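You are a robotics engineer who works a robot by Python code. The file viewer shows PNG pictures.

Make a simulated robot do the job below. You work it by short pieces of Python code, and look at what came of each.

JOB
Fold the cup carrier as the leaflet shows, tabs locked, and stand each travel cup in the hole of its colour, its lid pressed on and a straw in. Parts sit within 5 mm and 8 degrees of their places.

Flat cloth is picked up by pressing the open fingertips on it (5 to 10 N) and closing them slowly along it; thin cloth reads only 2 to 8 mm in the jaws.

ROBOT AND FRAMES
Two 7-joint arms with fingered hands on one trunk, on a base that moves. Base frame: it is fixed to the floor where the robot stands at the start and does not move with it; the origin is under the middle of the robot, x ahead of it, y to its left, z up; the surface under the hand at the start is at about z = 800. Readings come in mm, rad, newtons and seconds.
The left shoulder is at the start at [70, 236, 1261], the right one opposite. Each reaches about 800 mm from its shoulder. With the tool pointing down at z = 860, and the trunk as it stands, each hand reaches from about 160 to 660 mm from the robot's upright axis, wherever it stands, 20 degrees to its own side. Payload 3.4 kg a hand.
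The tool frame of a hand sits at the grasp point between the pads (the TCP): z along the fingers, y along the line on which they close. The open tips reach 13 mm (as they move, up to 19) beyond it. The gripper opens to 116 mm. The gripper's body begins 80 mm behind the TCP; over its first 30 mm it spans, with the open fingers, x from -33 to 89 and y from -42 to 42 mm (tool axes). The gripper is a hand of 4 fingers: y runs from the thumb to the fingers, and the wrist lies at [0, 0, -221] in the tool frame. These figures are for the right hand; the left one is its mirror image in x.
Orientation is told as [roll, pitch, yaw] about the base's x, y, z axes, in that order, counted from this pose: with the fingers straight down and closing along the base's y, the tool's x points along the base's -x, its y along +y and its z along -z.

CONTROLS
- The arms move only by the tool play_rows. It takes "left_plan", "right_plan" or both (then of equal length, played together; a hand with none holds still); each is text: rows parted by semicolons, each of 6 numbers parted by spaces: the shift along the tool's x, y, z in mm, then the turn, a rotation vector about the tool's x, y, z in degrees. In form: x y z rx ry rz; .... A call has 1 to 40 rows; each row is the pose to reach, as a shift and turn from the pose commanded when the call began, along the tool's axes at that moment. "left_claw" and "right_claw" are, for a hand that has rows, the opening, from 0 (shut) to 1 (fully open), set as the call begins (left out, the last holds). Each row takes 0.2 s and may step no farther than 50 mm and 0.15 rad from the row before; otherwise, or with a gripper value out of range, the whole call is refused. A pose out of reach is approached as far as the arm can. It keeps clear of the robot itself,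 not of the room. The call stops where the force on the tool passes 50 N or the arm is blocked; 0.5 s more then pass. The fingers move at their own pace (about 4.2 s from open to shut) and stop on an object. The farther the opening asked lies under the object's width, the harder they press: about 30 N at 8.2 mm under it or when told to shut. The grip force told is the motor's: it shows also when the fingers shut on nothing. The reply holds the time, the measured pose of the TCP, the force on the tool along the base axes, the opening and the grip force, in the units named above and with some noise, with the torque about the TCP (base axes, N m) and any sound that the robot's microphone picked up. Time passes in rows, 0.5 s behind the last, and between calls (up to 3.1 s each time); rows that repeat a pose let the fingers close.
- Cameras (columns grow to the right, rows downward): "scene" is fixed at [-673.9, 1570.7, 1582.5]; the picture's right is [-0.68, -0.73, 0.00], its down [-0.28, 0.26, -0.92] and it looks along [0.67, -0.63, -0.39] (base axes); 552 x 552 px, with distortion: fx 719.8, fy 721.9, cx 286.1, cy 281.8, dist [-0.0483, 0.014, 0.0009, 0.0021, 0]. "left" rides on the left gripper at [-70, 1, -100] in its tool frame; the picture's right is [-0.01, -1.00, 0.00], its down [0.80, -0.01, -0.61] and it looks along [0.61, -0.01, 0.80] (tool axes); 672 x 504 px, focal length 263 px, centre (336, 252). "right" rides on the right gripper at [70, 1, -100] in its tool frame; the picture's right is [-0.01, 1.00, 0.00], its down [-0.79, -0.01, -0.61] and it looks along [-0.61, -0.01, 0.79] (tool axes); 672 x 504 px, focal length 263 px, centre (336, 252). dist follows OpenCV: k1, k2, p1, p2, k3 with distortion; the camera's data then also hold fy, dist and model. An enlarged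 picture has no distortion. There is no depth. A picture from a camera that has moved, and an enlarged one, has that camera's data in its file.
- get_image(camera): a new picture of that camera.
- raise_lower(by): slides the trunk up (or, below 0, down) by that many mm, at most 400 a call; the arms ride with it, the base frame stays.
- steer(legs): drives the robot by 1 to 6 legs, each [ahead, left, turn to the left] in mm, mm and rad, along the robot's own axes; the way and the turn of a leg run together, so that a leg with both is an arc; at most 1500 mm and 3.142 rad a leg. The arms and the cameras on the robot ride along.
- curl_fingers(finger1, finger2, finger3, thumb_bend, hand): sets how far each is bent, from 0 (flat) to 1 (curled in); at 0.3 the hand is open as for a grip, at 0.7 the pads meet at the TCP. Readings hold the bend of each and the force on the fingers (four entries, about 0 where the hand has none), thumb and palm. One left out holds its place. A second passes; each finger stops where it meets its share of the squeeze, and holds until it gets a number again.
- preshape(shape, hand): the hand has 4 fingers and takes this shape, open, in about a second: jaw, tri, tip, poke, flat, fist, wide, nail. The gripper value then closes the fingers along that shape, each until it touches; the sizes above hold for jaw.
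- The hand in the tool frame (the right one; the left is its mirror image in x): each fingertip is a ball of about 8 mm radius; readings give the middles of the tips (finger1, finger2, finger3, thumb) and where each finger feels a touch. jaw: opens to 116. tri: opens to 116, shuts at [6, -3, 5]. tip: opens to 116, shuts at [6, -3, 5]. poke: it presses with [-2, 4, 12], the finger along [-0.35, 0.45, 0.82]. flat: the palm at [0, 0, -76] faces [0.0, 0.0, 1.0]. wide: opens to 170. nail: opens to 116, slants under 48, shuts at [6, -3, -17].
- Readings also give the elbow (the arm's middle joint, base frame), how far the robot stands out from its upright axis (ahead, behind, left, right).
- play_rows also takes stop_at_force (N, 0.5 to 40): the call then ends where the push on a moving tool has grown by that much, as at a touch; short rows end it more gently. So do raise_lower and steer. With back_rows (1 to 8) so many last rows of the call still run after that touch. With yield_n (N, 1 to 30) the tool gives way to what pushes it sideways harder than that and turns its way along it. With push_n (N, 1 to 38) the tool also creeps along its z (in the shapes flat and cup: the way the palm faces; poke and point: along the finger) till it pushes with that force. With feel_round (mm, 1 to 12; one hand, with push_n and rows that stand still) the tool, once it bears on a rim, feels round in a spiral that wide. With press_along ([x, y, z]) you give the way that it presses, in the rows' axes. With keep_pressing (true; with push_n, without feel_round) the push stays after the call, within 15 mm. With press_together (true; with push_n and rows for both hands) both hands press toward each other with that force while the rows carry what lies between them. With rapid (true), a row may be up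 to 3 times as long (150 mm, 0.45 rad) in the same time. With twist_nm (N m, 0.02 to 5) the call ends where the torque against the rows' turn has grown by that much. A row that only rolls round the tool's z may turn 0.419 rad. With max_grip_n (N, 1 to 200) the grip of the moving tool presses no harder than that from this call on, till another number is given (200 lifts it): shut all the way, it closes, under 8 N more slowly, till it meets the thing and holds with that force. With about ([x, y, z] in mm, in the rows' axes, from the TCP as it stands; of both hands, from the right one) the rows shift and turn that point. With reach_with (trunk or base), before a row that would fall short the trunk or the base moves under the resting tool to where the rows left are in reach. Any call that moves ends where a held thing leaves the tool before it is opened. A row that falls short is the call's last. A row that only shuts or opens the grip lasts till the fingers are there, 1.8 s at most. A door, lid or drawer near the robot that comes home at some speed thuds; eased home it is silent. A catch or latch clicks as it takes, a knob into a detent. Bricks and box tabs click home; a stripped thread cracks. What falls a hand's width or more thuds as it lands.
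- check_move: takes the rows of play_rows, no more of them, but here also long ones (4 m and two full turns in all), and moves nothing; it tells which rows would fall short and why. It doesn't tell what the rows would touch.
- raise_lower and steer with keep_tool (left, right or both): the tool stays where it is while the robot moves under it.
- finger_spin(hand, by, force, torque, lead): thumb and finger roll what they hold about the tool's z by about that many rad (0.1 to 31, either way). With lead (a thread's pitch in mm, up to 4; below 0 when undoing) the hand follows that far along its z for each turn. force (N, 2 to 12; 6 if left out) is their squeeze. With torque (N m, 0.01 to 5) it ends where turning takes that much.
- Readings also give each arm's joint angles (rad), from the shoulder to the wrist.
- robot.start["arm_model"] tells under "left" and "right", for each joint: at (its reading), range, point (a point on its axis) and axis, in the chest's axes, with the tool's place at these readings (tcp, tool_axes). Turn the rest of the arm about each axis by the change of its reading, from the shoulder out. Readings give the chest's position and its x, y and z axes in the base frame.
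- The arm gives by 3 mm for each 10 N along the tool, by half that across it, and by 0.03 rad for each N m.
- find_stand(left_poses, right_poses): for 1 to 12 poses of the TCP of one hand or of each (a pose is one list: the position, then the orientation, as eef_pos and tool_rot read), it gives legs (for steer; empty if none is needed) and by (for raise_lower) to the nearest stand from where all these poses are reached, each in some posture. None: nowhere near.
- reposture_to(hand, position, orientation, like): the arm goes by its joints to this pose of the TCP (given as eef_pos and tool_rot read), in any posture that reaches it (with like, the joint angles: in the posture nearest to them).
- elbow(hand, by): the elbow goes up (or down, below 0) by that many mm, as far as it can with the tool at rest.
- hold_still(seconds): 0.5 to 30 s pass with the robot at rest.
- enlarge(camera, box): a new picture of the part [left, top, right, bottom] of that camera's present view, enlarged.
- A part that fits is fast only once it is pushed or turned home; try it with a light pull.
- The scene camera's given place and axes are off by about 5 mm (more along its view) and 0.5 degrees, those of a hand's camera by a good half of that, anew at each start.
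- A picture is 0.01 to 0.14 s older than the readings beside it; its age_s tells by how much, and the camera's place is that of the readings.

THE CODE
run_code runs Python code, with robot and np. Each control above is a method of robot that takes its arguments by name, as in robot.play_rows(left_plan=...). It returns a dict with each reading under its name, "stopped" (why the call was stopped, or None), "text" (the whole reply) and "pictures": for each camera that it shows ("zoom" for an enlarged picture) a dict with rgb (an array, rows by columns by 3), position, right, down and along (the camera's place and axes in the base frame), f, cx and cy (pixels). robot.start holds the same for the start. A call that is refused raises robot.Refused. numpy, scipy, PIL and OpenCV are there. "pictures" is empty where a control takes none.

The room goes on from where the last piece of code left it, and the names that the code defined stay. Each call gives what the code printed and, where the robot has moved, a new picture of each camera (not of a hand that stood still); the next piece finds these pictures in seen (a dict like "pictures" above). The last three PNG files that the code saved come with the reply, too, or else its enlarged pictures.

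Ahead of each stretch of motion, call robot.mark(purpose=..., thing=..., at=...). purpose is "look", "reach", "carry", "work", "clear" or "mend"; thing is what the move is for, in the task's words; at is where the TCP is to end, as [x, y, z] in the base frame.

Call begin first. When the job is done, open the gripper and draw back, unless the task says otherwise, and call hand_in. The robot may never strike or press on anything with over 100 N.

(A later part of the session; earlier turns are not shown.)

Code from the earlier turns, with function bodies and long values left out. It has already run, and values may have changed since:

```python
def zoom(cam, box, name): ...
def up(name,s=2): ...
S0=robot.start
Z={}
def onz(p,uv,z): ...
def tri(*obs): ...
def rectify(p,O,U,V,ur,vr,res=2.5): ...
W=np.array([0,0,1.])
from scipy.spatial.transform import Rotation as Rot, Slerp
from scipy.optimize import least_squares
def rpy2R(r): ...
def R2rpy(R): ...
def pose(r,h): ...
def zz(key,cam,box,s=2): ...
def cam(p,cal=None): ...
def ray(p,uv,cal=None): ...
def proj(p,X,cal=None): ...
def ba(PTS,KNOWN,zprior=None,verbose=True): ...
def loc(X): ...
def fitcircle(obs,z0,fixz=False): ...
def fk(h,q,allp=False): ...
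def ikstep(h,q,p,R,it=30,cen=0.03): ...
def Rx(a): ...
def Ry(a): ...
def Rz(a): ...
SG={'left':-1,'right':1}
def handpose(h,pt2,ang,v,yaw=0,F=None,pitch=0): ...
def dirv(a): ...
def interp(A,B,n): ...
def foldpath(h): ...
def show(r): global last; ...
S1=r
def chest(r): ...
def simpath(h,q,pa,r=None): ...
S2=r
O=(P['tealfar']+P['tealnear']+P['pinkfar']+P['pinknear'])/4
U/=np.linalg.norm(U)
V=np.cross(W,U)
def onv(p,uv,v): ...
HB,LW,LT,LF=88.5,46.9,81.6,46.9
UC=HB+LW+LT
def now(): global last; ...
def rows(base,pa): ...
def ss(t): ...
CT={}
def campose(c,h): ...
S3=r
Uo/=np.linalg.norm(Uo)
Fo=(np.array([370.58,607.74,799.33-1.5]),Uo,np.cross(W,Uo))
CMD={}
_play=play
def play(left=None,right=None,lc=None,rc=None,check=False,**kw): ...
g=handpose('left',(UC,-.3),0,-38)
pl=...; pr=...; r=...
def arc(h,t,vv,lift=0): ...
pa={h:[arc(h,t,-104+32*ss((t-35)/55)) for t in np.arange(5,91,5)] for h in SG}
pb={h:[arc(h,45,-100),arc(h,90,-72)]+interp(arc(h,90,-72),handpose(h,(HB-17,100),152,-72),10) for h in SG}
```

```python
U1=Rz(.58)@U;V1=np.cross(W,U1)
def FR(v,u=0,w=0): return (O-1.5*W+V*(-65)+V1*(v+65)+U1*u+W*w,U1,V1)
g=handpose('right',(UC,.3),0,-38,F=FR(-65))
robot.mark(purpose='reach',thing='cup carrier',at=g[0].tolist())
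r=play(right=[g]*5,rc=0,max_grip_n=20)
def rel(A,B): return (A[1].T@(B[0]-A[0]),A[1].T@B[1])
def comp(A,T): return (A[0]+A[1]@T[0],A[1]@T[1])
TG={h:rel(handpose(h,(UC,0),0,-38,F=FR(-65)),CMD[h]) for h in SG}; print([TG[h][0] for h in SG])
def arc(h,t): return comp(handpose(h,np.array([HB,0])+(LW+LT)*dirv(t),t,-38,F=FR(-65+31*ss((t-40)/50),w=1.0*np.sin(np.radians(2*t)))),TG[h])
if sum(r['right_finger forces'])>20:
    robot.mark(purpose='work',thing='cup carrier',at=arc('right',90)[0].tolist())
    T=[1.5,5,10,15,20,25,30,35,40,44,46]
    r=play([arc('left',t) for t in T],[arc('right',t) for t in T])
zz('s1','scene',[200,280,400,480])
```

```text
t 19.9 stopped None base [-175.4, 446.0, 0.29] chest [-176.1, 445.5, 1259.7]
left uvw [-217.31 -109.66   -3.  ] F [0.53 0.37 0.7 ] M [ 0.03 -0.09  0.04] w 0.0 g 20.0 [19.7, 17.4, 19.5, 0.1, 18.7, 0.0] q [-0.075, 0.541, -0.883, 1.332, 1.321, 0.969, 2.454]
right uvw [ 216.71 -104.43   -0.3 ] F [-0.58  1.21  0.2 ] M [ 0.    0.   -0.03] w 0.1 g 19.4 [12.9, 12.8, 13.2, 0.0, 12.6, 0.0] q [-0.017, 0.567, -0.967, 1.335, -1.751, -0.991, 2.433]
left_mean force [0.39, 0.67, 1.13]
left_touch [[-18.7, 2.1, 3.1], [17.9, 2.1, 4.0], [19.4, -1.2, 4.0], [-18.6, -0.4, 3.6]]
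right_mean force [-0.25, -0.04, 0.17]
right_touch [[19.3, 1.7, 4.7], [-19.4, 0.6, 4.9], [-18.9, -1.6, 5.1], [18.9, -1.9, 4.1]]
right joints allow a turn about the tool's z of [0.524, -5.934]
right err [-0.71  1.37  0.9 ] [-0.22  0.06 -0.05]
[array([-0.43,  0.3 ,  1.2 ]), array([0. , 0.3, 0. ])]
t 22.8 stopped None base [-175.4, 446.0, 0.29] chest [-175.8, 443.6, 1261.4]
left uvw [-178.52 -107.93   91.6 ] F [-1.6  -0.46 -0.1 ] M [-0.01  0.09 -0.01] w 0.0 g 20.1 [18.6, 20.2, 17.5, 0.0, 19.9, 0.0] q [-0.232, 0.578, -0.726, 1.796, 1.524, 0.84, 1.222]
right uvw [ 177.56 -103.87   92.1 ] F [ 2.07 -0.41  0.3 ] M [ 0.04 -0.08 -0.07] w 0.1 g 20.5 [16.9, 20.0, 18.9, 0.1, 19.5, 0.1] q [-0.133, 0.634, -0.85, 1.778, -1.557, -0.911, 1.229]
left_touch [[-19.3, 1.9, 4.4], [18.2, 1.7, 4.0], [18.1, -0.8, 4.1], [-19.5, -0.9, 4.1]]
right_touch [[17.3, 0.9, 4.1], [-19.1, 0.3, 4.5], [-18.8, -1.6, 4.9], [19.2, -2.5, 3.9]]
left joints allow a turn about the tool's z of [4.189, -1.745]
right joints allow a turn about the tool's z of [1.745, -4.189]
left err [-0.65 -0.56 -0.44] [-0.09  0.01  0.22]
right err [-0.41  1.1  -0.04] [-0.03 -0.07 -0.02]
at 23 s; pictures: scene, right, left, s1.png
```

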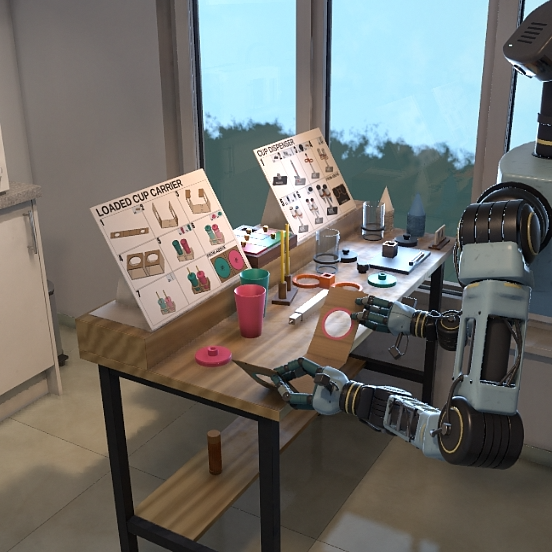

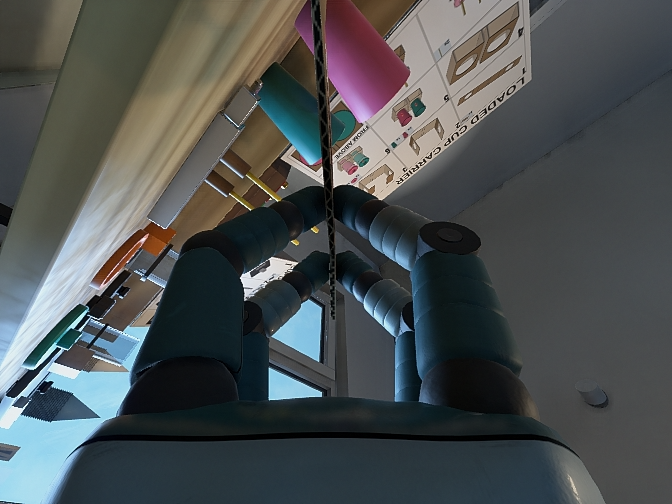

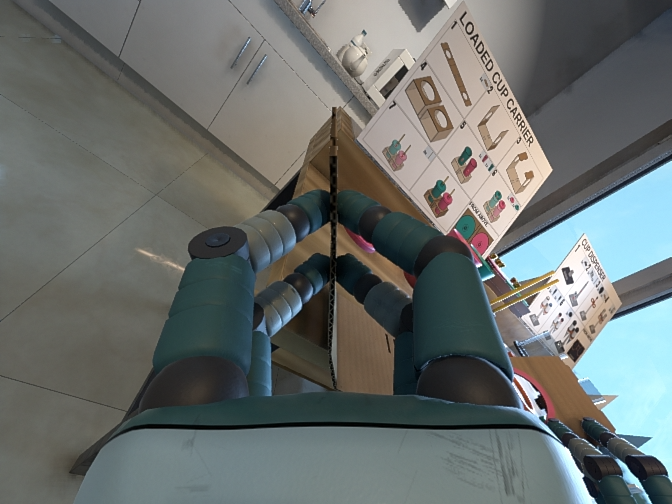

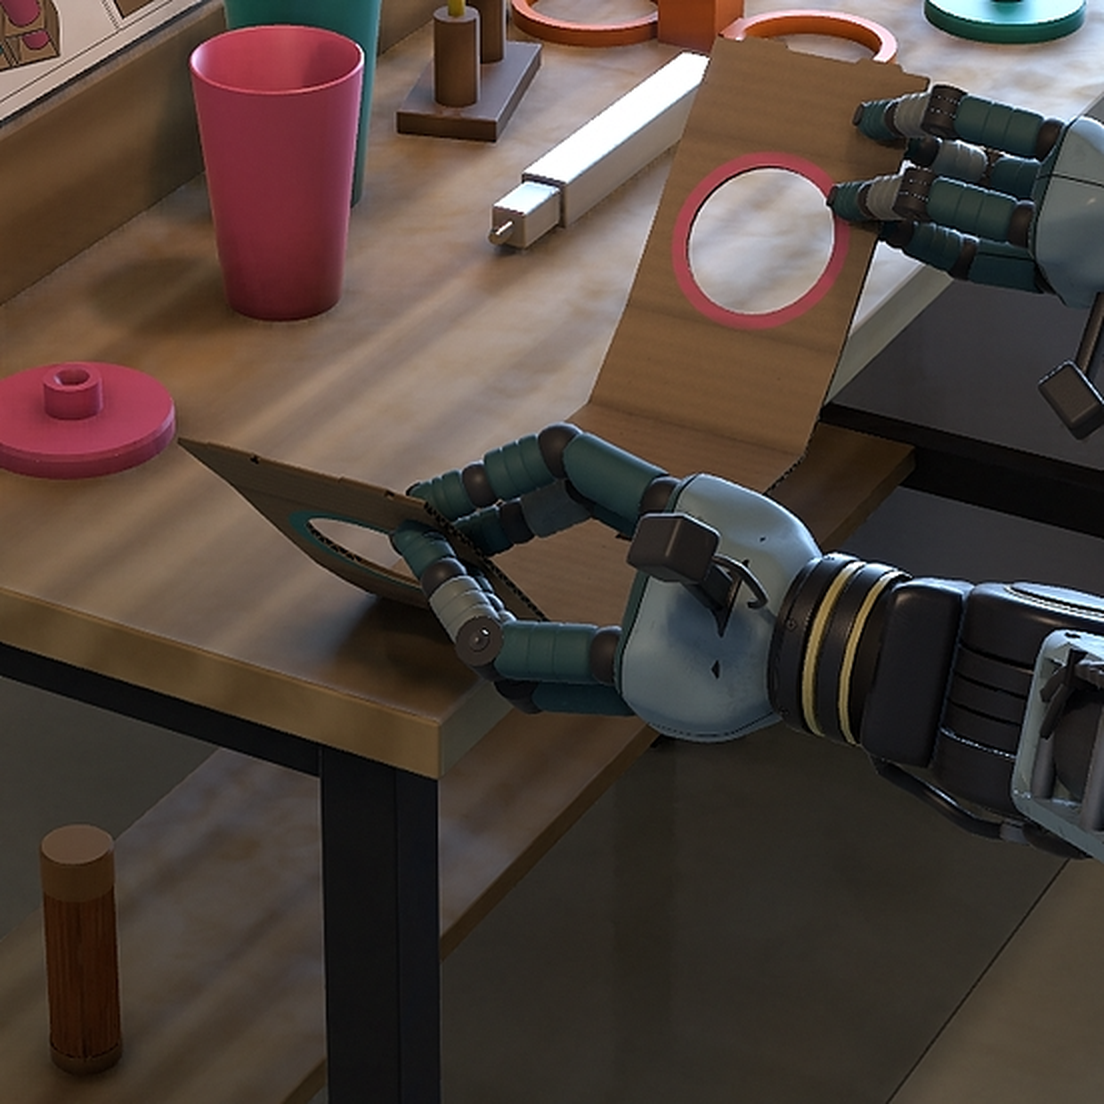

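```python
T=[48,52,57,62,67,72,77,82,86,89,90.5]
r=play([arc('left',t) for t in T],[arc('right',t) for t in T])
zz('s1','scene',[215,270,375,430])
```

```text
t 25.7 stopped None base [-175.4, 446.0, 0.29] chest [-175.5, 443.7, 1261.4]
left uvw [-89.46 -77.09 127.7 ] F [-1.52  0.14  0.  ] M [0.04 0.06 0.  ] w 0.0 g 19.8 [18.9, 19.1, 17.9, 0.1, 19.2, 0.0] q [-0.113, 0.316, -0.782, 1.772, 1.632, 0.826, 0.122]
right uvw [ 87.23 -75.7  127.9 ] F [ 0.51 -0.05  0.2 ] M [-0.05 -0.03  0.  ] w 0.1 g 19.4 [17.9, 19.2, 18.7, 0.0, 19.0, 0.0] q [-0.014, 0.384, -0.906, 1.751, -1.454, -0.909, 0.162]
left_touch [[-19.5, 2.1, 4.6], [18.4, 1.8, 4.1], [18.2, -0.6, 4.8], [-18.4, -1.4, 3.8]]
right_touch [[18.1, 0.9, 4.7], [-19.2, 0.9, 3.4], [-19.4, -2.2, 5.8], [18.8, -2.5, 4.0]]
left joints allow a turn about the tool's z of [3.142, -2.793]
right joints allow a turn about the tool's z of [2.793, -3.142]
left err [-1.9  -0.4   0.29] [-0.26  0.08  0.19]
right err [0.04 0.41 0.92] [ 0.07  0.   -0.04]
at 26 s; pictures: scene, right, left, s1.png
```

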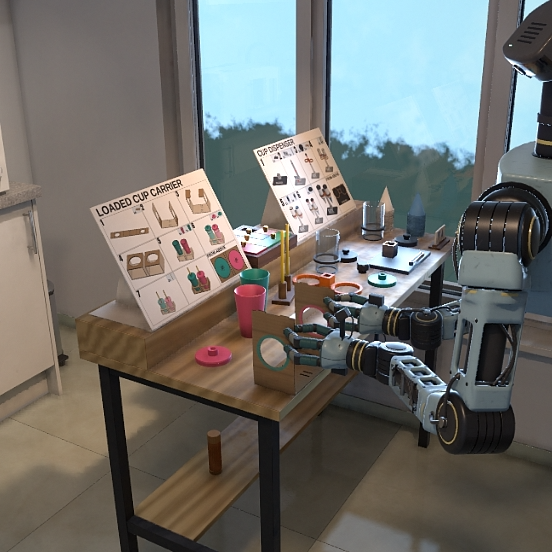

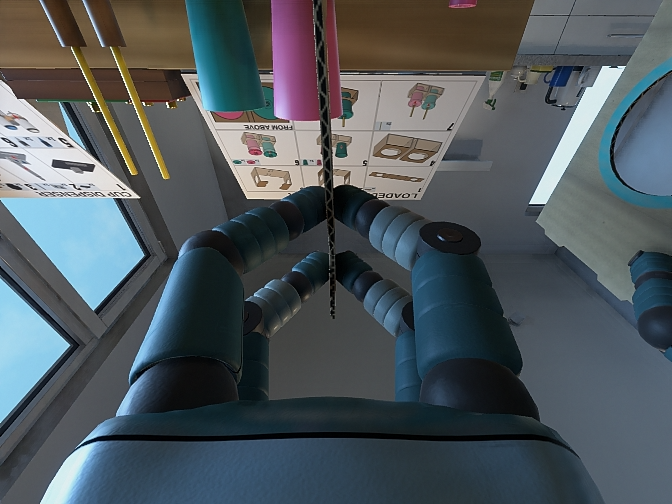

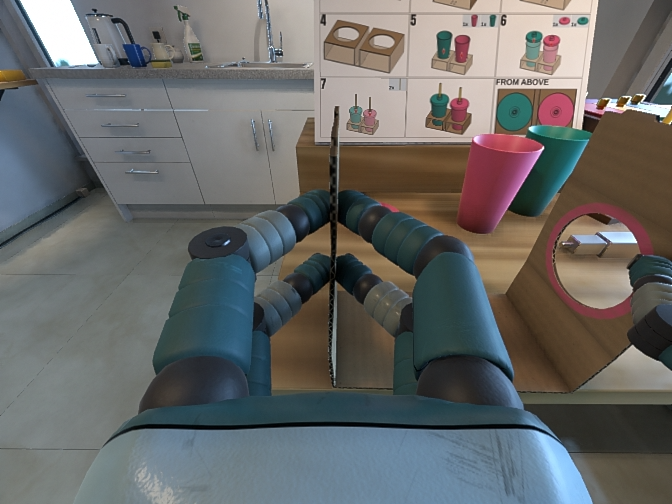

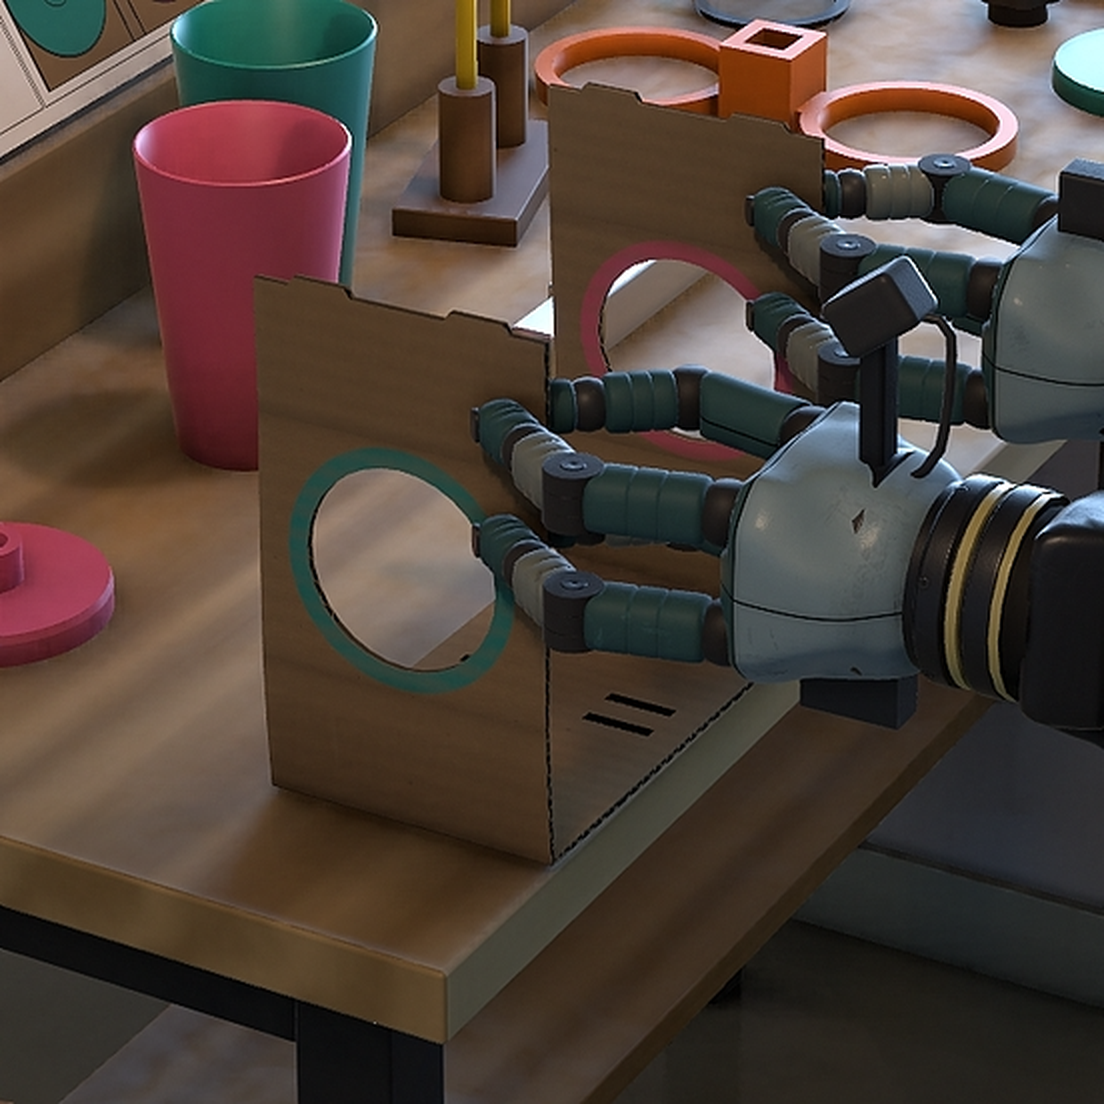

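```python
FC=FR(-34)
def lc_(X,F=None):
    F=F or FC; d=np.array(X)-F[0]; return np.stack([d@F[1],d@F[2],d@W],-1)
def onV(p,uv,v,F=None):
    F=F or FC; o,d=ray(p,uv); return lc_(o+d*(v-(o-F[0])@F[2])/(d@F[2]),F)
zz('l1','left',[300,90,672,410]); zz('l2','left',[310,330,600,410])
print(lc_(onz('s1',(551,863),800)),lc_(onz('s1',(272,784),800)),lc_(onz('s1',(446,972),800)),lc_(onz('s1',(650,733),802.7)),lc_(onz('s1',(587,717),802.7)))
print(onV('s1',(549,338),-50),onV('s1',(822,138),-50),onV('s1',(255,278),50),onV('s1',(550,87),50))
```

```text
[-84.65 -47.83  -1.2 ] [-85.72  50.53  -1.2 ] [-152.52  -50.37   -1.2 ] [ -4.73 -39.48   1.5 ] [ -5.44 -17.27   1.5 ]
[-90.04 -50.   176.29] [ 89.09 -50.   172.67] [-89.36  50.   172.92] [ 92.16  50.   169.25]
at 26 s; pictures: l1.png, l2.png
```

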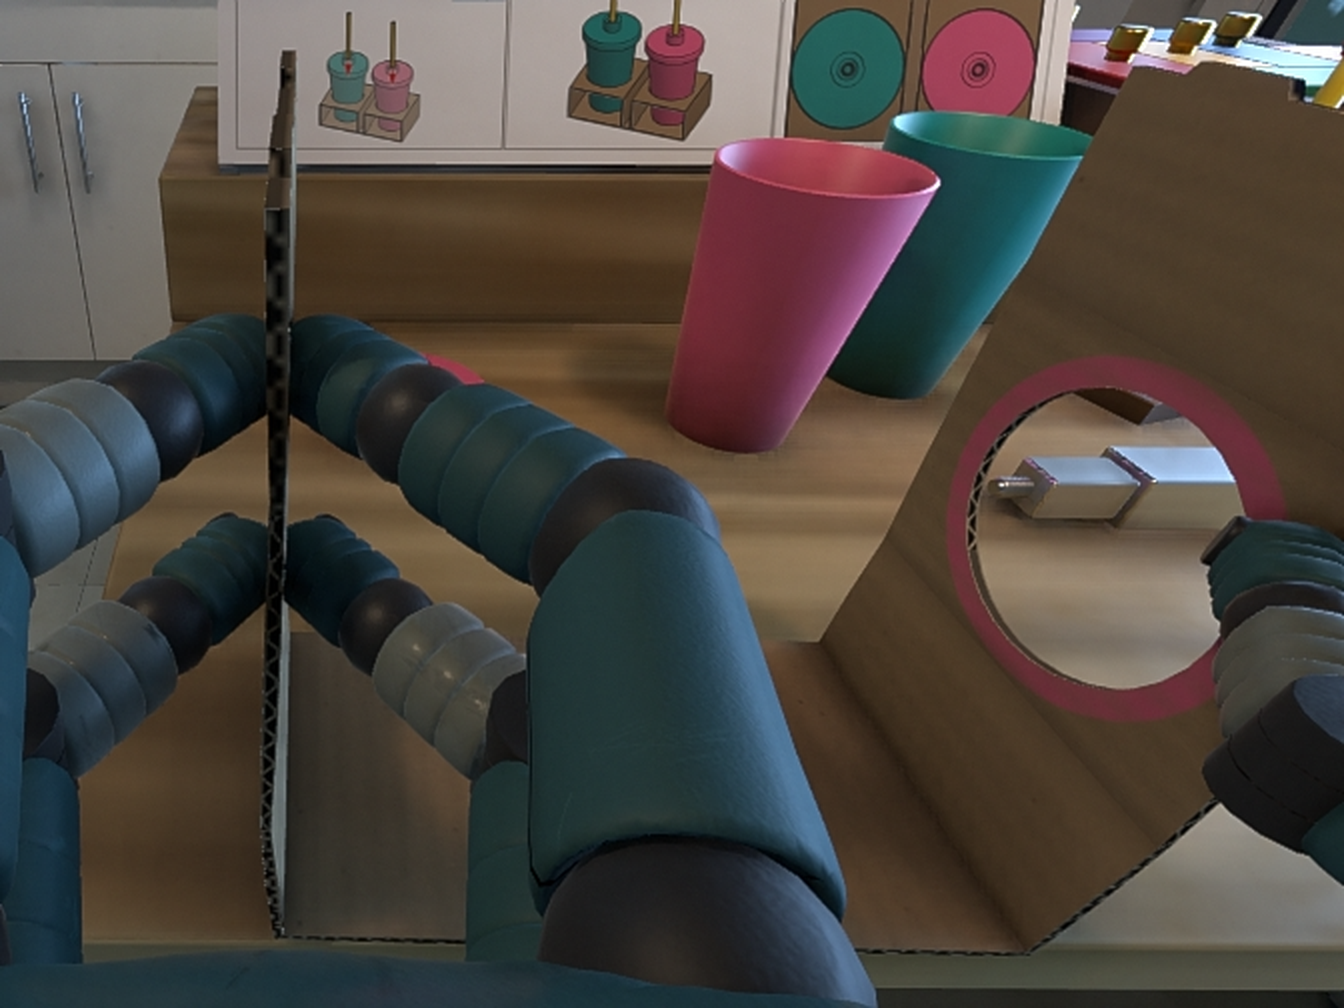

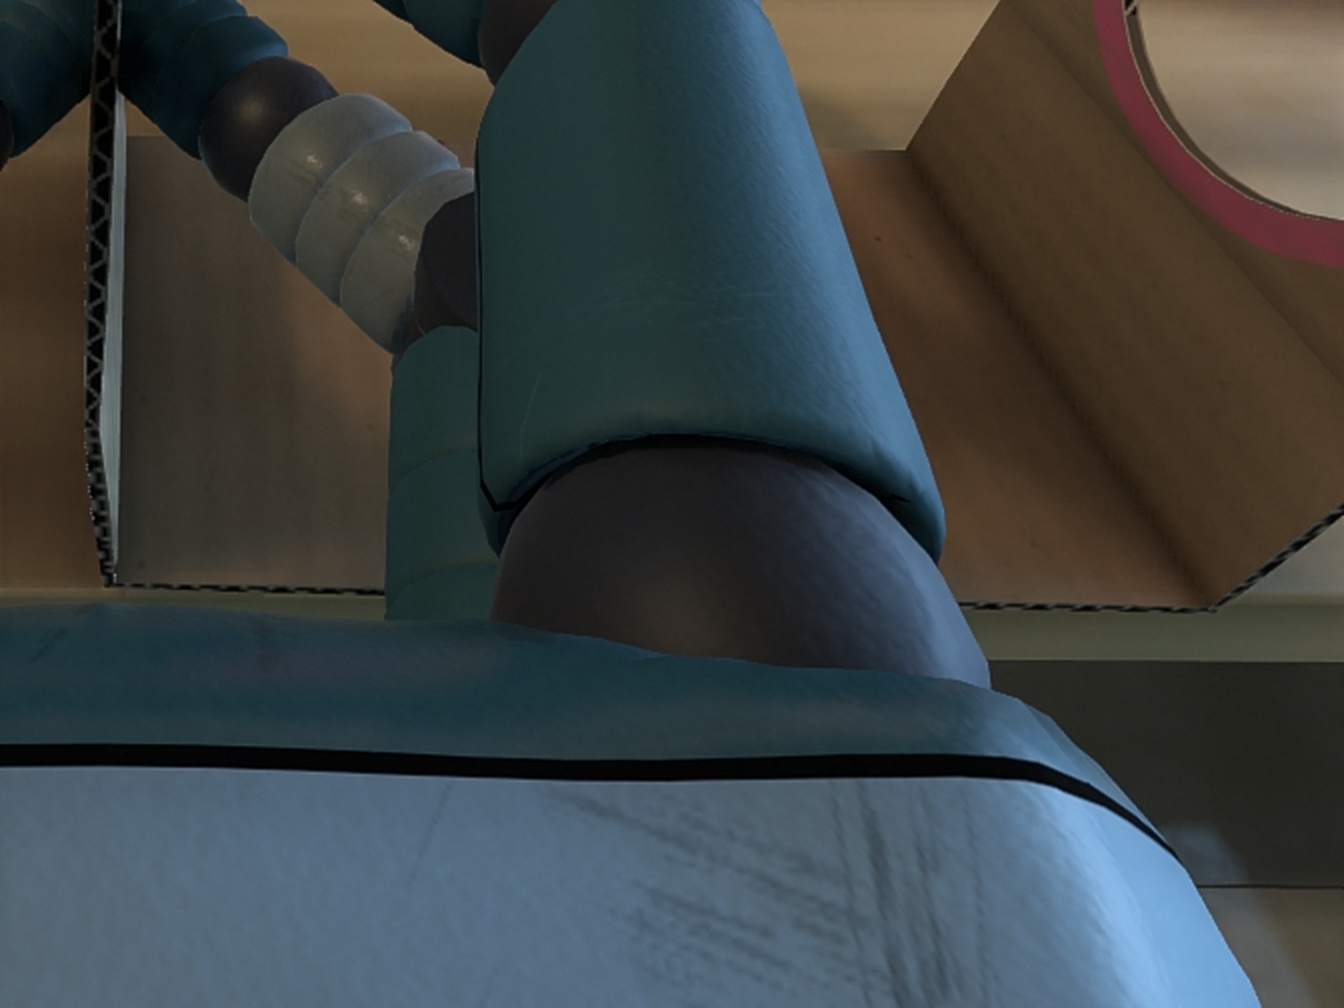

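```python
for n,a,b in [('baseL',(551,861),(279,937)),('flapL near',(549,338),(277,209)),('flapR far',(550,87),(1133,68))]:
    X,e=tri(('s1',a),('l1',b)); print(n,lc_(X),e)
print(lc_(onz('l2',(110,583),801.3)),lc_(onz('l2',(1212,607),801.3)),lc_(onz('l2',(906,150),802.7)),lc_(onz('l2',(127,136),802.7)))
print(onV('l2',(92,425),-49),onV('l1',(279,420),-49),onV('l1',(888,535),50),onV('l1',(1022,270),50),onV('l1',(1133,68),50),onV('l1',(820,641),50))
```

```text
baseL [-88.68 -50.89   2.05] [0.84 0.84]
flapL near [-87.87 -48.89 174.44] [0.64 0.64]
flapR far [ 87.68  47.75 171.02] [0.32 0.32]
[-88.64 -50.6    0.1 ] [ 90.14 -53.54   0.1 ] [89.02 44.62  1.5 ] [-85.86  47.98   1.5 ]
[-91.02 -49.    45.04] [-87.95 -49.   145.74] [95.92 50.   42.95] [ 90.46  50.   126.62] [ 89.45  50.   170.4 ] [94.11 50.   -4.11]
at 26 s; pictures: none, as the robot has not moved
```

```python
c=dict(seen['right']);c['cam']='right'; 
pR,RR=CMD['right']; o,d=ray(c,(332.5,318.5)); print('R flap corner', lc_(o+d*(801.2+172.6-o[2])/d[2]))
from scipy.optimize import brentq
Y0=23.5
def forkC(r_,bp,y0=Y0):
    a=np.radians(r_); return np.array([9.4+19*np.sin(a)-y0*np.cos(a), bp-19*np.cos(a)-y0*np.sin(a)])
VD={'left':-37.0,'right':-39.5}
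def fpose(h,C,r_): return handpose(h,(HB-C[0],LW+LT+C[1]),90+r_,VD[h],F=FC)
rof=lambda ap: brentq(lambda x: 9.4+38*np.sin(np.radians(x))-2*Y0*np.cos(np.radians(x))-ap,0,85)
r1=rof(-9.4); seq=[]
for r_ in [1,6,13,19,24,29]:
    seq.append((np.array([1-r_/r1,forkC(r1,23)[1]*(r_/r1)**2]),r_))
for ap,bp in [(-9,23),(-3,24),(3,24),(9,23),(15,21),(20,18),(24,14.5),(26.3,10.5),(27,6.5),(27,4)]:
    seq.append((forkC(rof(ap),bp),rof(ap)))
for s in seq: print(s)
pa={h:[fpose(h,*s) for s in seq] for h in SG}
ck=play(pa['left'],pa['right'],check=True)
if ck['text'].startswith('every'):
    robot.mark(purpose='work',thing='cup carrier',at=pa['right'][-1][0].tolist())
    r=play(pa['left'],pa['right'],lc=31,rc=31)
    zz('s1','scene',[215,270,375,430])
```

```text
R flap corner [ 85.43 -52.79 172.6 ]
(array([ 0.97, -0.01]), 1)
(array([ 0.82, -0.19]), 6)
(array([ 0.61, -0.89]), 13)
(array([ 0.42, -1.91]), 19)
(array([ 0.27, -3.04]), 24)
(array([ 0.12, -4.44]), 29)
(array([ 0.2 , -5.79]), 33.31998396646705)
(array([ 3.2 , -5.58]), 39.20511170077798)
(array([ 6.2 , -6.05]), 44.96564381920002)
(array([ 9.2 , -7.22]), 50.664898597808254)
(array([12.2 , -9.09]), 56.36038838430103)
(array([ 14.7 , -11.75]), 61.144887315667916)
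(array([ 16.7 , -14.83]), 65.02282177103784)
(array([ 17.85, -18.51]), 67.28137412446675)
(array([ 18.2 , -22.41]), 67.97376197899827)
(array([ 18.2 , -24.91]), 67.97376197899827)
every row is in reach
left fingertips at the last pose, as now bent (base frame): [[283.0, 640.0, 917.0], [273.0, 674.0, 904.0], [274.0, 670.0, 892.0], [284.0, 636.0, 906.0]]
right fingertips at the last pose, as now bent (base frame): [[322.0, 505.0, 892.0], [312.0, 539.0, 906.0], [314.0, 535.0, 918.0], [323.0, 502.0, 905.0]]
t 29.6 stopped None base [-175.4, 446.0, 0.29] chest [-174.6, 445.1, 1260.0]
left uvw [-69.31 -77.02 102.1 ] F [ 0.92 -0.06  0.9 ] M [ 0.06 -0.07 -0.02] w 31.4 g 0.0 [1.5, 0.0, 1.5, 0.0, 0.1, 0.0] q [-0.068, 0.262, -0.841, 1.623, 1.534, 0.867, -0.932]
right uvw [ 71.3  -78.07 102.5 ] F [-1.04 -0.    1.7 ] M [0.01 0.13 0.03] w 29.7 g 0.1 [1.8, 0.0, 1.7, 0.0, 0.0, 0.0] q [0.037, 0.337, -0.981, 1.623, -1.497, -0.963, -0.934]
left_touch [[-21.9, 17.2, 2.8], None, [22.7, -16.6, 4.1], None]
right_touch [[22.9, 16.9, 4.3], None, [-21.7, -17.0, 3.9], None]
left joints allow a turn about the tool's z of [2.094, -3.84]
right joints allow a turn about the tool's z of [3.84, -2.094]
left err [ 0.88 -0.31  0.01] [ 0.01 -0.32 -0.04]
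right err [ 0.87 -0.28  0.41] [ 0.01  0.03 -0.03]
at 30 s; pictures: scene, right, left, s1.png
```

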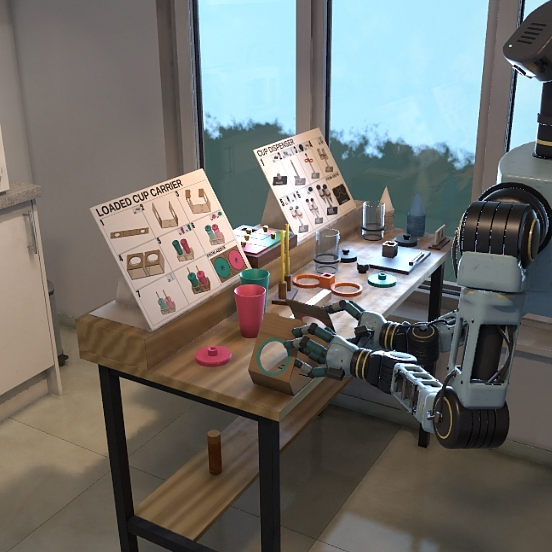

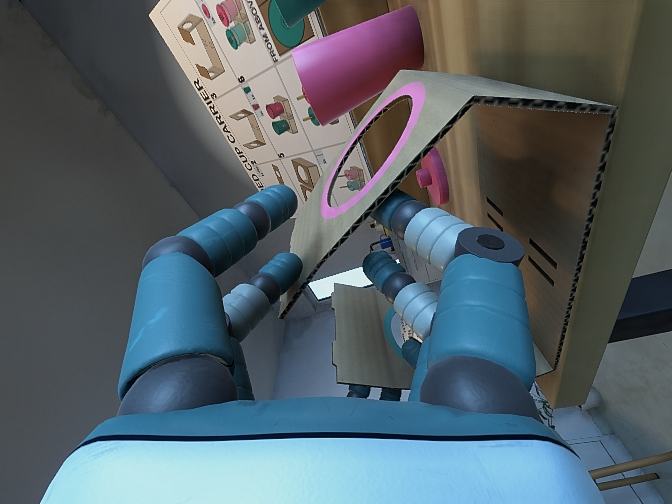

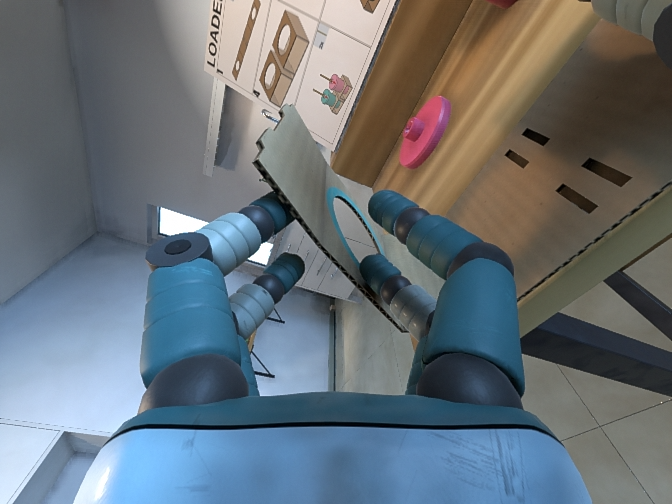

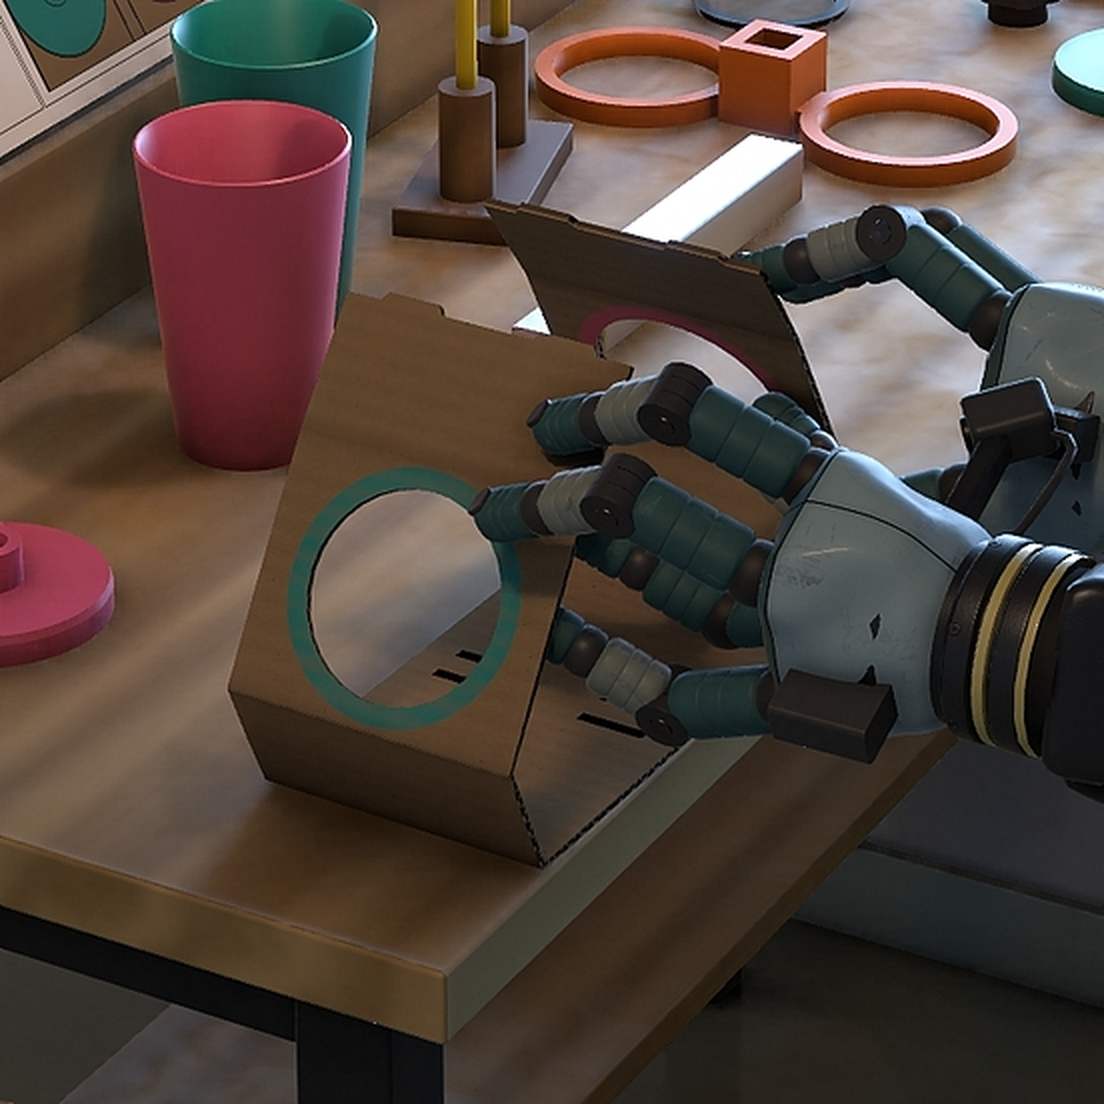

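```python
zz('l1','left',[230,90,560,350]); zz('r1','right',[250,50,640,400])
print(r['left_fingertips'],r['right_fingertips'],r['left_bend'])
```

```text
[[-19.6, 22.6, 3.6], [18.4, 22.5, 5.3], [18.6, -22.6, 3.4], [-18.5, -22.9, 4.3]] [[19.4, 21.9, 3.7], [-19.0, 22.6, 4.8], [-19.1, -23.8, 4.1], [17.7, -22.6, 5.2]] [0.6, 0.59, 0.61, 0.59]
at 30 s; pictures: l1.png, r1.png
```

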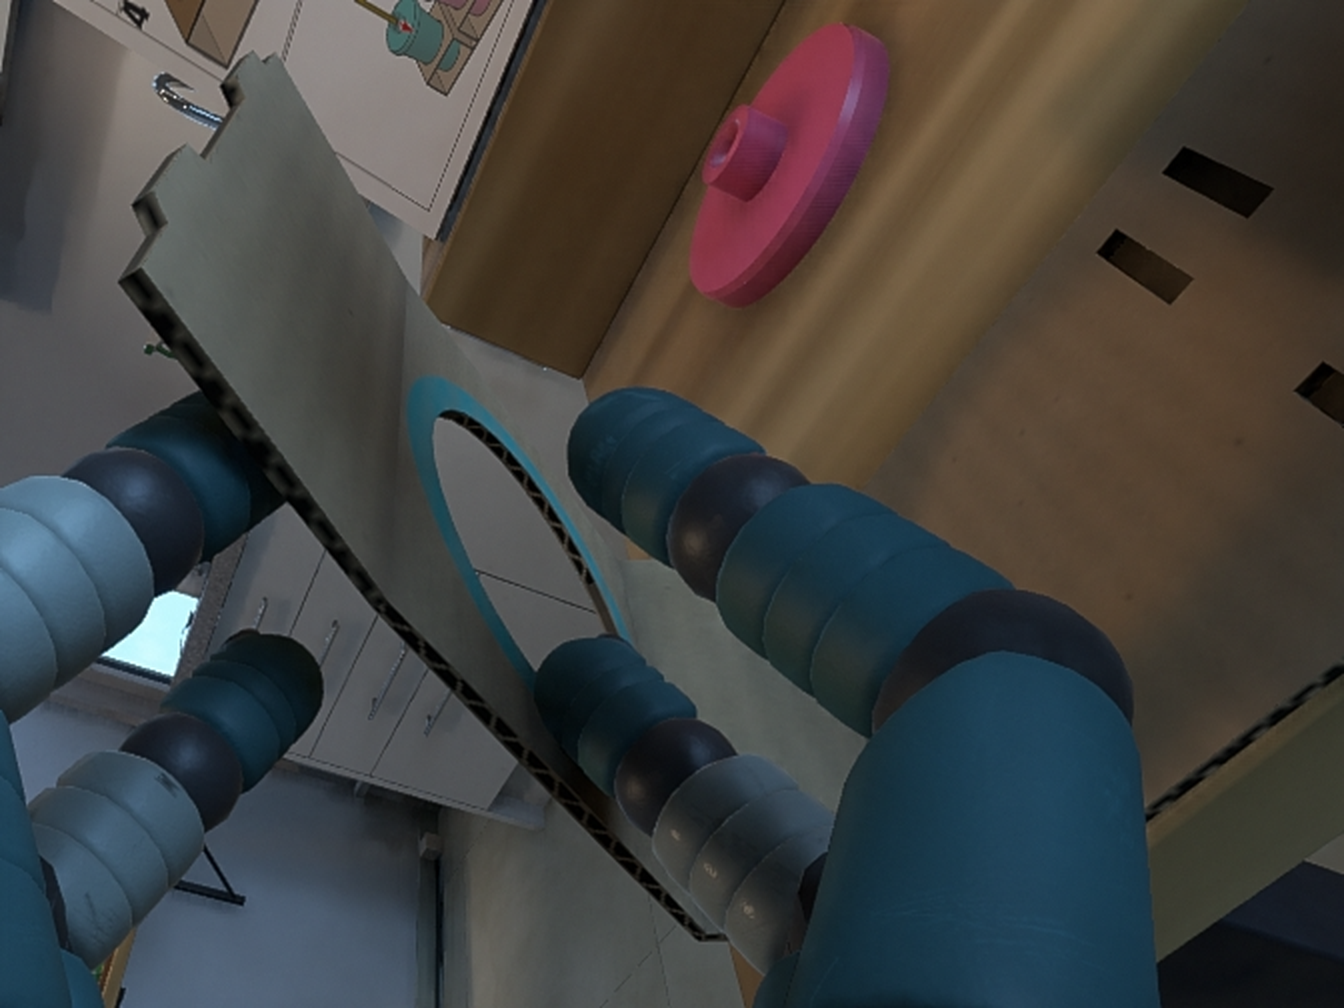

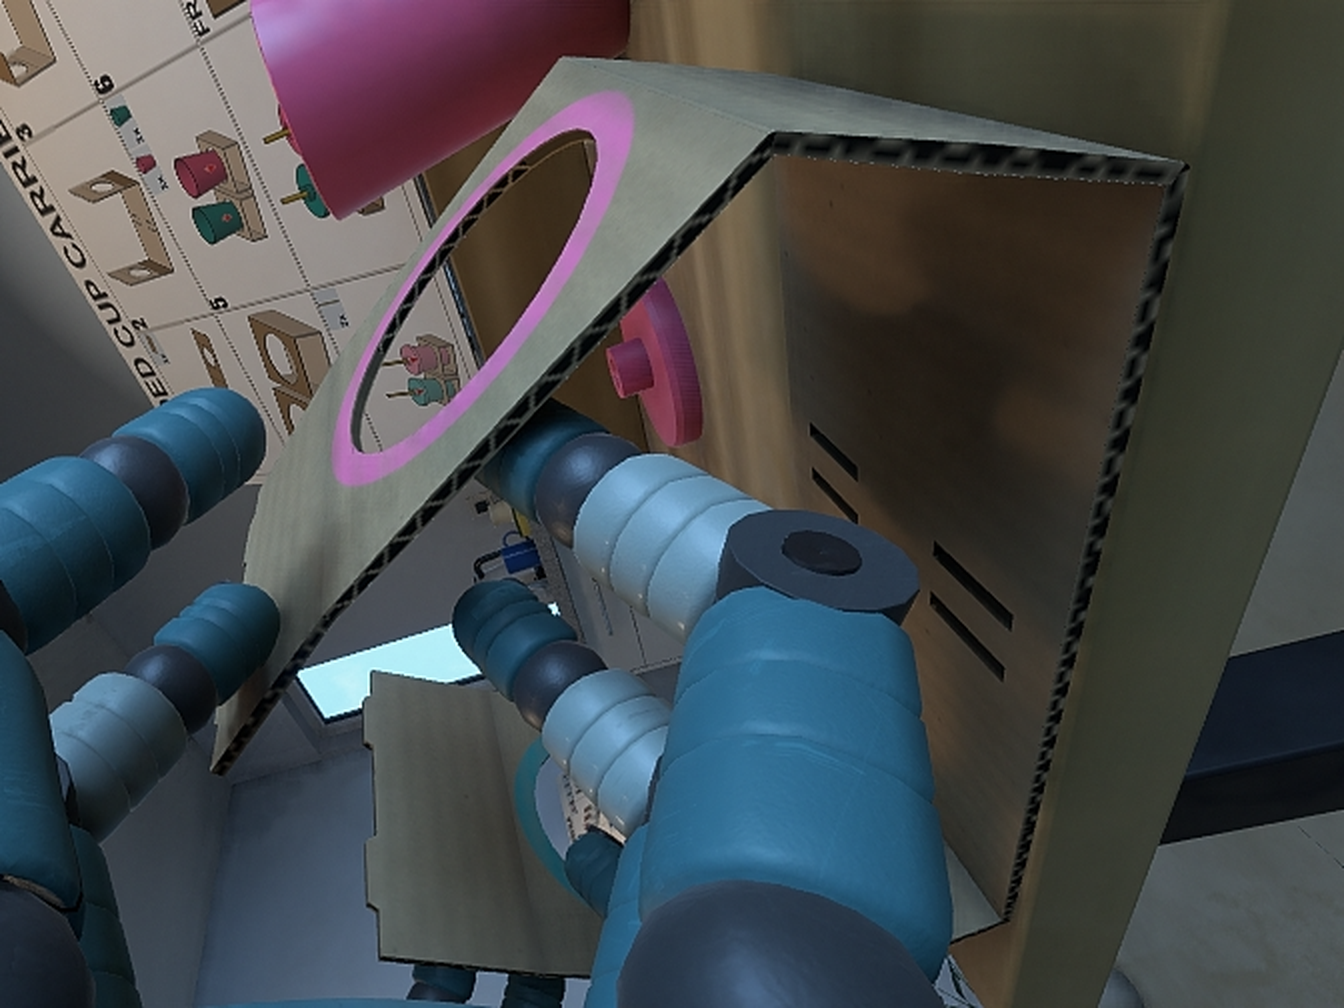

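```python
def cpt(x,name):
    # x: u,v,w,yaw, then absolute angles of wall, top, flap for left and right
    h,i,v=name[:3]; off=name[3] if len(name)>3 else 0
    if h=='b': q=np.array([i,v,1.4])
    else:
        s=-1 if h=='l' else 1; a=x[4:7] if h=='l' else x[7:10]
        p=np.array([HB,0.]); L=[LW,LT,LF-2.8]
        for j in range(min(i,3)): p=p+L[j]*dirv(a[j])
        if i==4: p=p+2.8*dirv(a[2])
        if off: p=p+off*dirv(a[min(max(i-1,0),2)]+90)
        q=np.array([s*p[0],v,p[1]])
    q=Rz(x[3])@q+x[:3]
    return FC[0]+q[0]*FC[1]+q[1]*FC[2]+q[2]*W
def fitc(obs,x0,ws=.3):
    x0=np.array(x0,float)
    def f(x):
        r=list((x-x0)*.01)+[x[2]/ws]
        for k,uv,n in obs:
            o,d=ray(k,uv); r+=list(np.cross(d,cpt(x,n)-o)*(.4 if Z[k]['cam']=='scene' else 1))
        return r
    s=least_squares(f,x0); x=s.x
    print('pose',x[:4],'L',x[4:7],'rel',np.diff(x[4:7]),'R',x[7:],'rel',np.diff(x[7:]))
    print('res',np.array([np.linalg.norm(np.cross(ray(k,uv)[1],cpt(x,n)-ray(k,uv)[0])) for k,uv,n in obs]))
    return x
obs=[('r1',(1178,174),('r',0,-50)),('r1',(775,143),('r',1,-50)),('r1',(325,625),('r',2,-50)),('r1',(218,772),('r',3,-50)),('r1',(1010,917),('l',0,-50)),('r1',(379,959),('l',3,-50)),('r1',(372,671),('l',3,50)),('r1',(563,57),('r',1,50,-1.4)),
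('l1',(130,275),('l',3,-50)),('l1',(383,610),('l',2,-50)),('l1',(704,936),('l',1,-50)),('l1',(276,54),('l',3,50,1.4)),('l1',(409,289),('l',2,50,1.4)),('l1',(625,558),('l',1,50,1.4)),('l1',(1174,159),('b',6.9,39.2)),('l1',(1107,241),('b',-6.9,39.2)),
('s1',(541,864),('l',0,-50)),('s1',(513,778),('l',1,-50)),('s1',(229,690),('l',1,50,-1.4)),('s1',(485,204),('r',3,50)),('s1',(344,294),('l',3,50))]
X=fitc(obs,[0,0,0,0,65,115,125,65,115,125])
```

```text
pose [ 1.   -1.9  -0.69 -1.84] L [ 62.17 120.67 128.4 ] rel [58.5   7.74] R [ 62.31 122.59 127.02] rel [60.29  4.43]
res [2.3  2.76 0.49 0.36 3.84 1.64 0.31 0.9  0.67 1.45 1.05 1.06 1.17 1.22 1.63 2.24 2.48 1.28 2.72 2.3  1.93]
at 30 s; pictures: none, as the robot has not moved
```

```python
def crease(wa,ta): return np.array([HB,0])+LW*dirv(wa)+LT*dirv(ta)
def frame(x): 
    Uu=Rz(x[3])@FC[1]; return (FC[0]+x[0]*FC[1]+x[1]*FC[2],Uu,np.cross(W,Uu))
F2=frame([0.5,-1.9,0,-1.3])
tg={h:handpose(h,crease(62,113)+42*dirv(114),114,-37,F=F2) for h in SG}
def ease(A,B,n):
    sl=Slerp([0,1],Rot.from_matrix([A[1],B[1]]))
    return [(A[0]+(B[0]-A[0])*ss(t),sl(ss(t)).as_matrix()) for t in np.linspace(0,1,n+1)[1:]]
robot.mark(purpose='mend',thing='cup carrier',at=tg['right'][0].tolist())
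r=play(ease(CMD['left'],tg['left'],9),ease(CMD['right'],tg['right'],9),lc=26,rc=26)
zz('s1','scene',[215,270,375,430])
```

```text
t 32.1 stopped None base [-175.4, 446.0, 0.29] chest [-174.5, 445.1, 1260.2]
left uvw [-61.08 -76.02 153.2 ] F [ 0.29 -0.09 -0.9 ] M [ 0.02 -0.01  0.  ] w 26.3 g 0.0 [0.0, 0.2, 0.0, 0.1, 0.0, 0.0] q [-0.106, 0.264, -0.796, 1.819, 1.665, 0.812, -0.401]
right uvw [ 61.09 -78.38 153.6 ] F [-0.53 -0.37  0.1 ] M [ 0.    0.01 -0.04] w 26.3 g 0.0 [0.0, 0.0, 0.1, 0.0, 0.2, 0.0] q [-0.012, 0.302, -0.915, 1.796, -1.415, -0.944, -0.389]
left joints allow a turn about the tool's z of [2.618, -3.316]
right joints allow a turn about the tool's z of [3.316, -2.618]
left err [ 0.78  1.1  -0.19] [-0.2   0.23 -0.01]
right err [-0.13  0.29  0.21] [-0.04  0.06  0.17]
at 32 s; pictures: scene, right, left, s1.png
```

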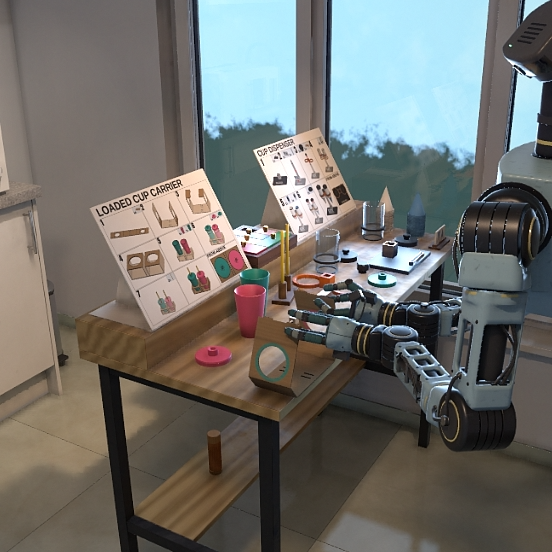

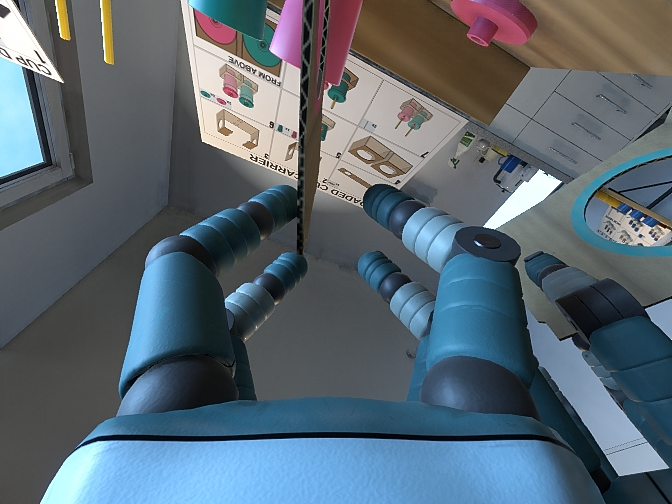

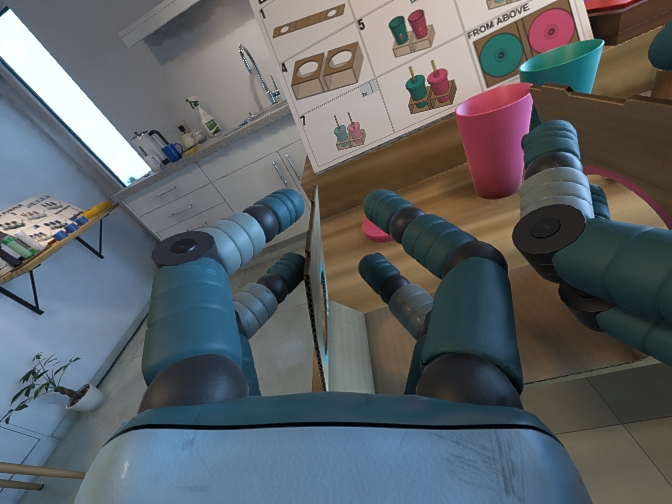

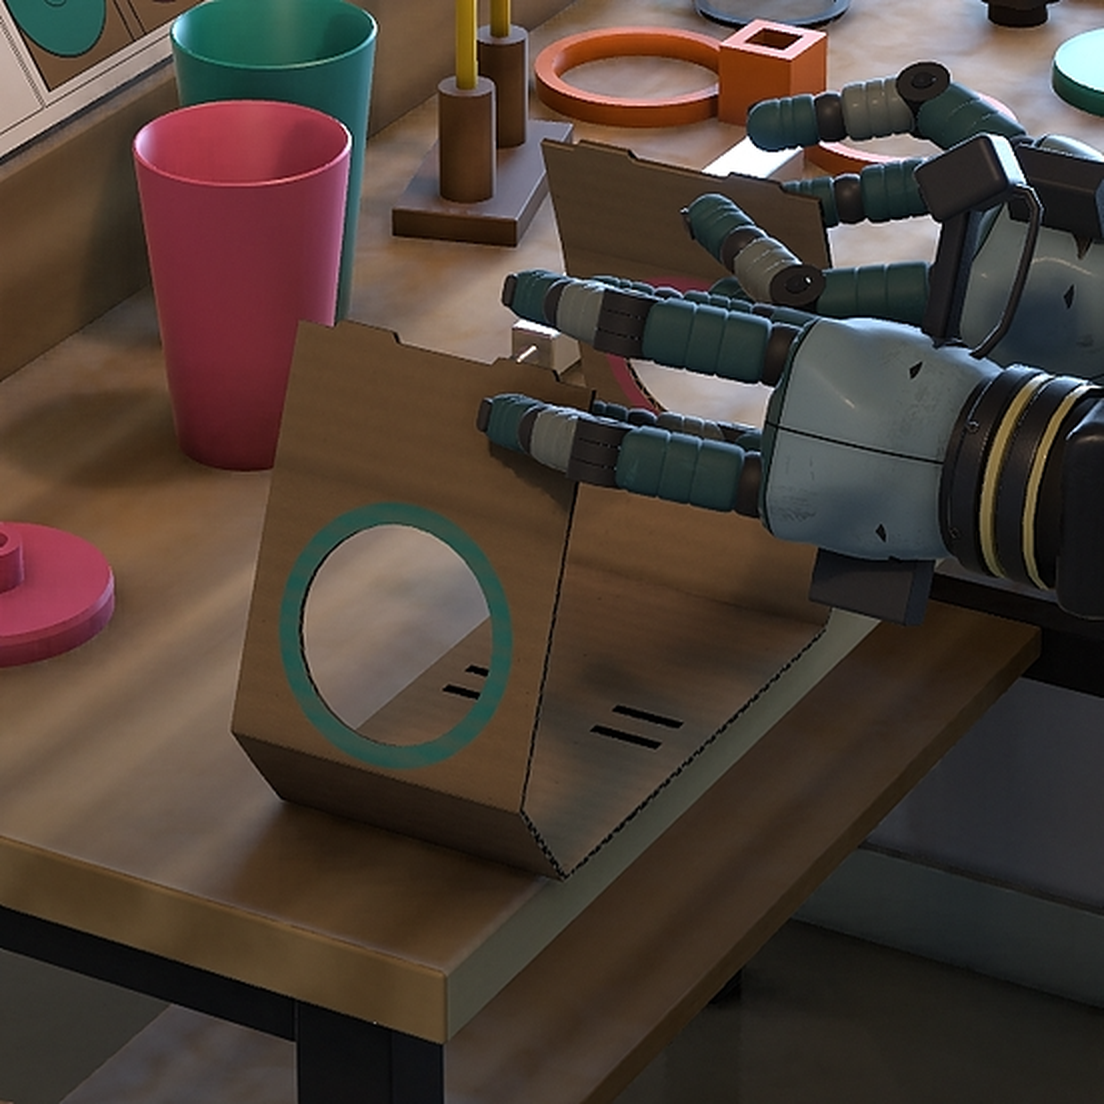

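```python
zz('l1','left',[270,70,672,400]); zz('r1','right',[270,0,672,400]); 
obs=[('s1',(566,876),('l',0,-50)),('s1',(523,811),('l',1,-50)),('s1',(231,730),('l',1,50,-1.4)),('s1',(283,800),('l',0,50,-1.4)),('s1',(542,140),('r',3,50)),('s1',(299,321),('l',3,50)),('s1',(595,389),('l',3,-50)),('s1',(820,198),('r',3,-50)),('s1',(826,629),('r',0,-50)),('s1',(594,729),('b',-6.9,-15)),('s1',(658,747),('b',-6.9,-39)),('s1',(680,725),('b',6.9,-39)),('s1',(447,688),('b',-6.9,39))]
X=fitc(obs,X)
```

```text
pose [-3.15 -7.11 -0.    0.12] L [ 53.86 106.76 116.36] rel [52.9  9.6] R [ 57.11 102.5  115.57] rel [45.39 13.07]
res [0.77 0.45 0.33 0.56 0.24 0.42 0.43 0.25 0.53 0.56 1.01 0.6  0.65]
at 32 s; pictures: l1.png, r1.png
```

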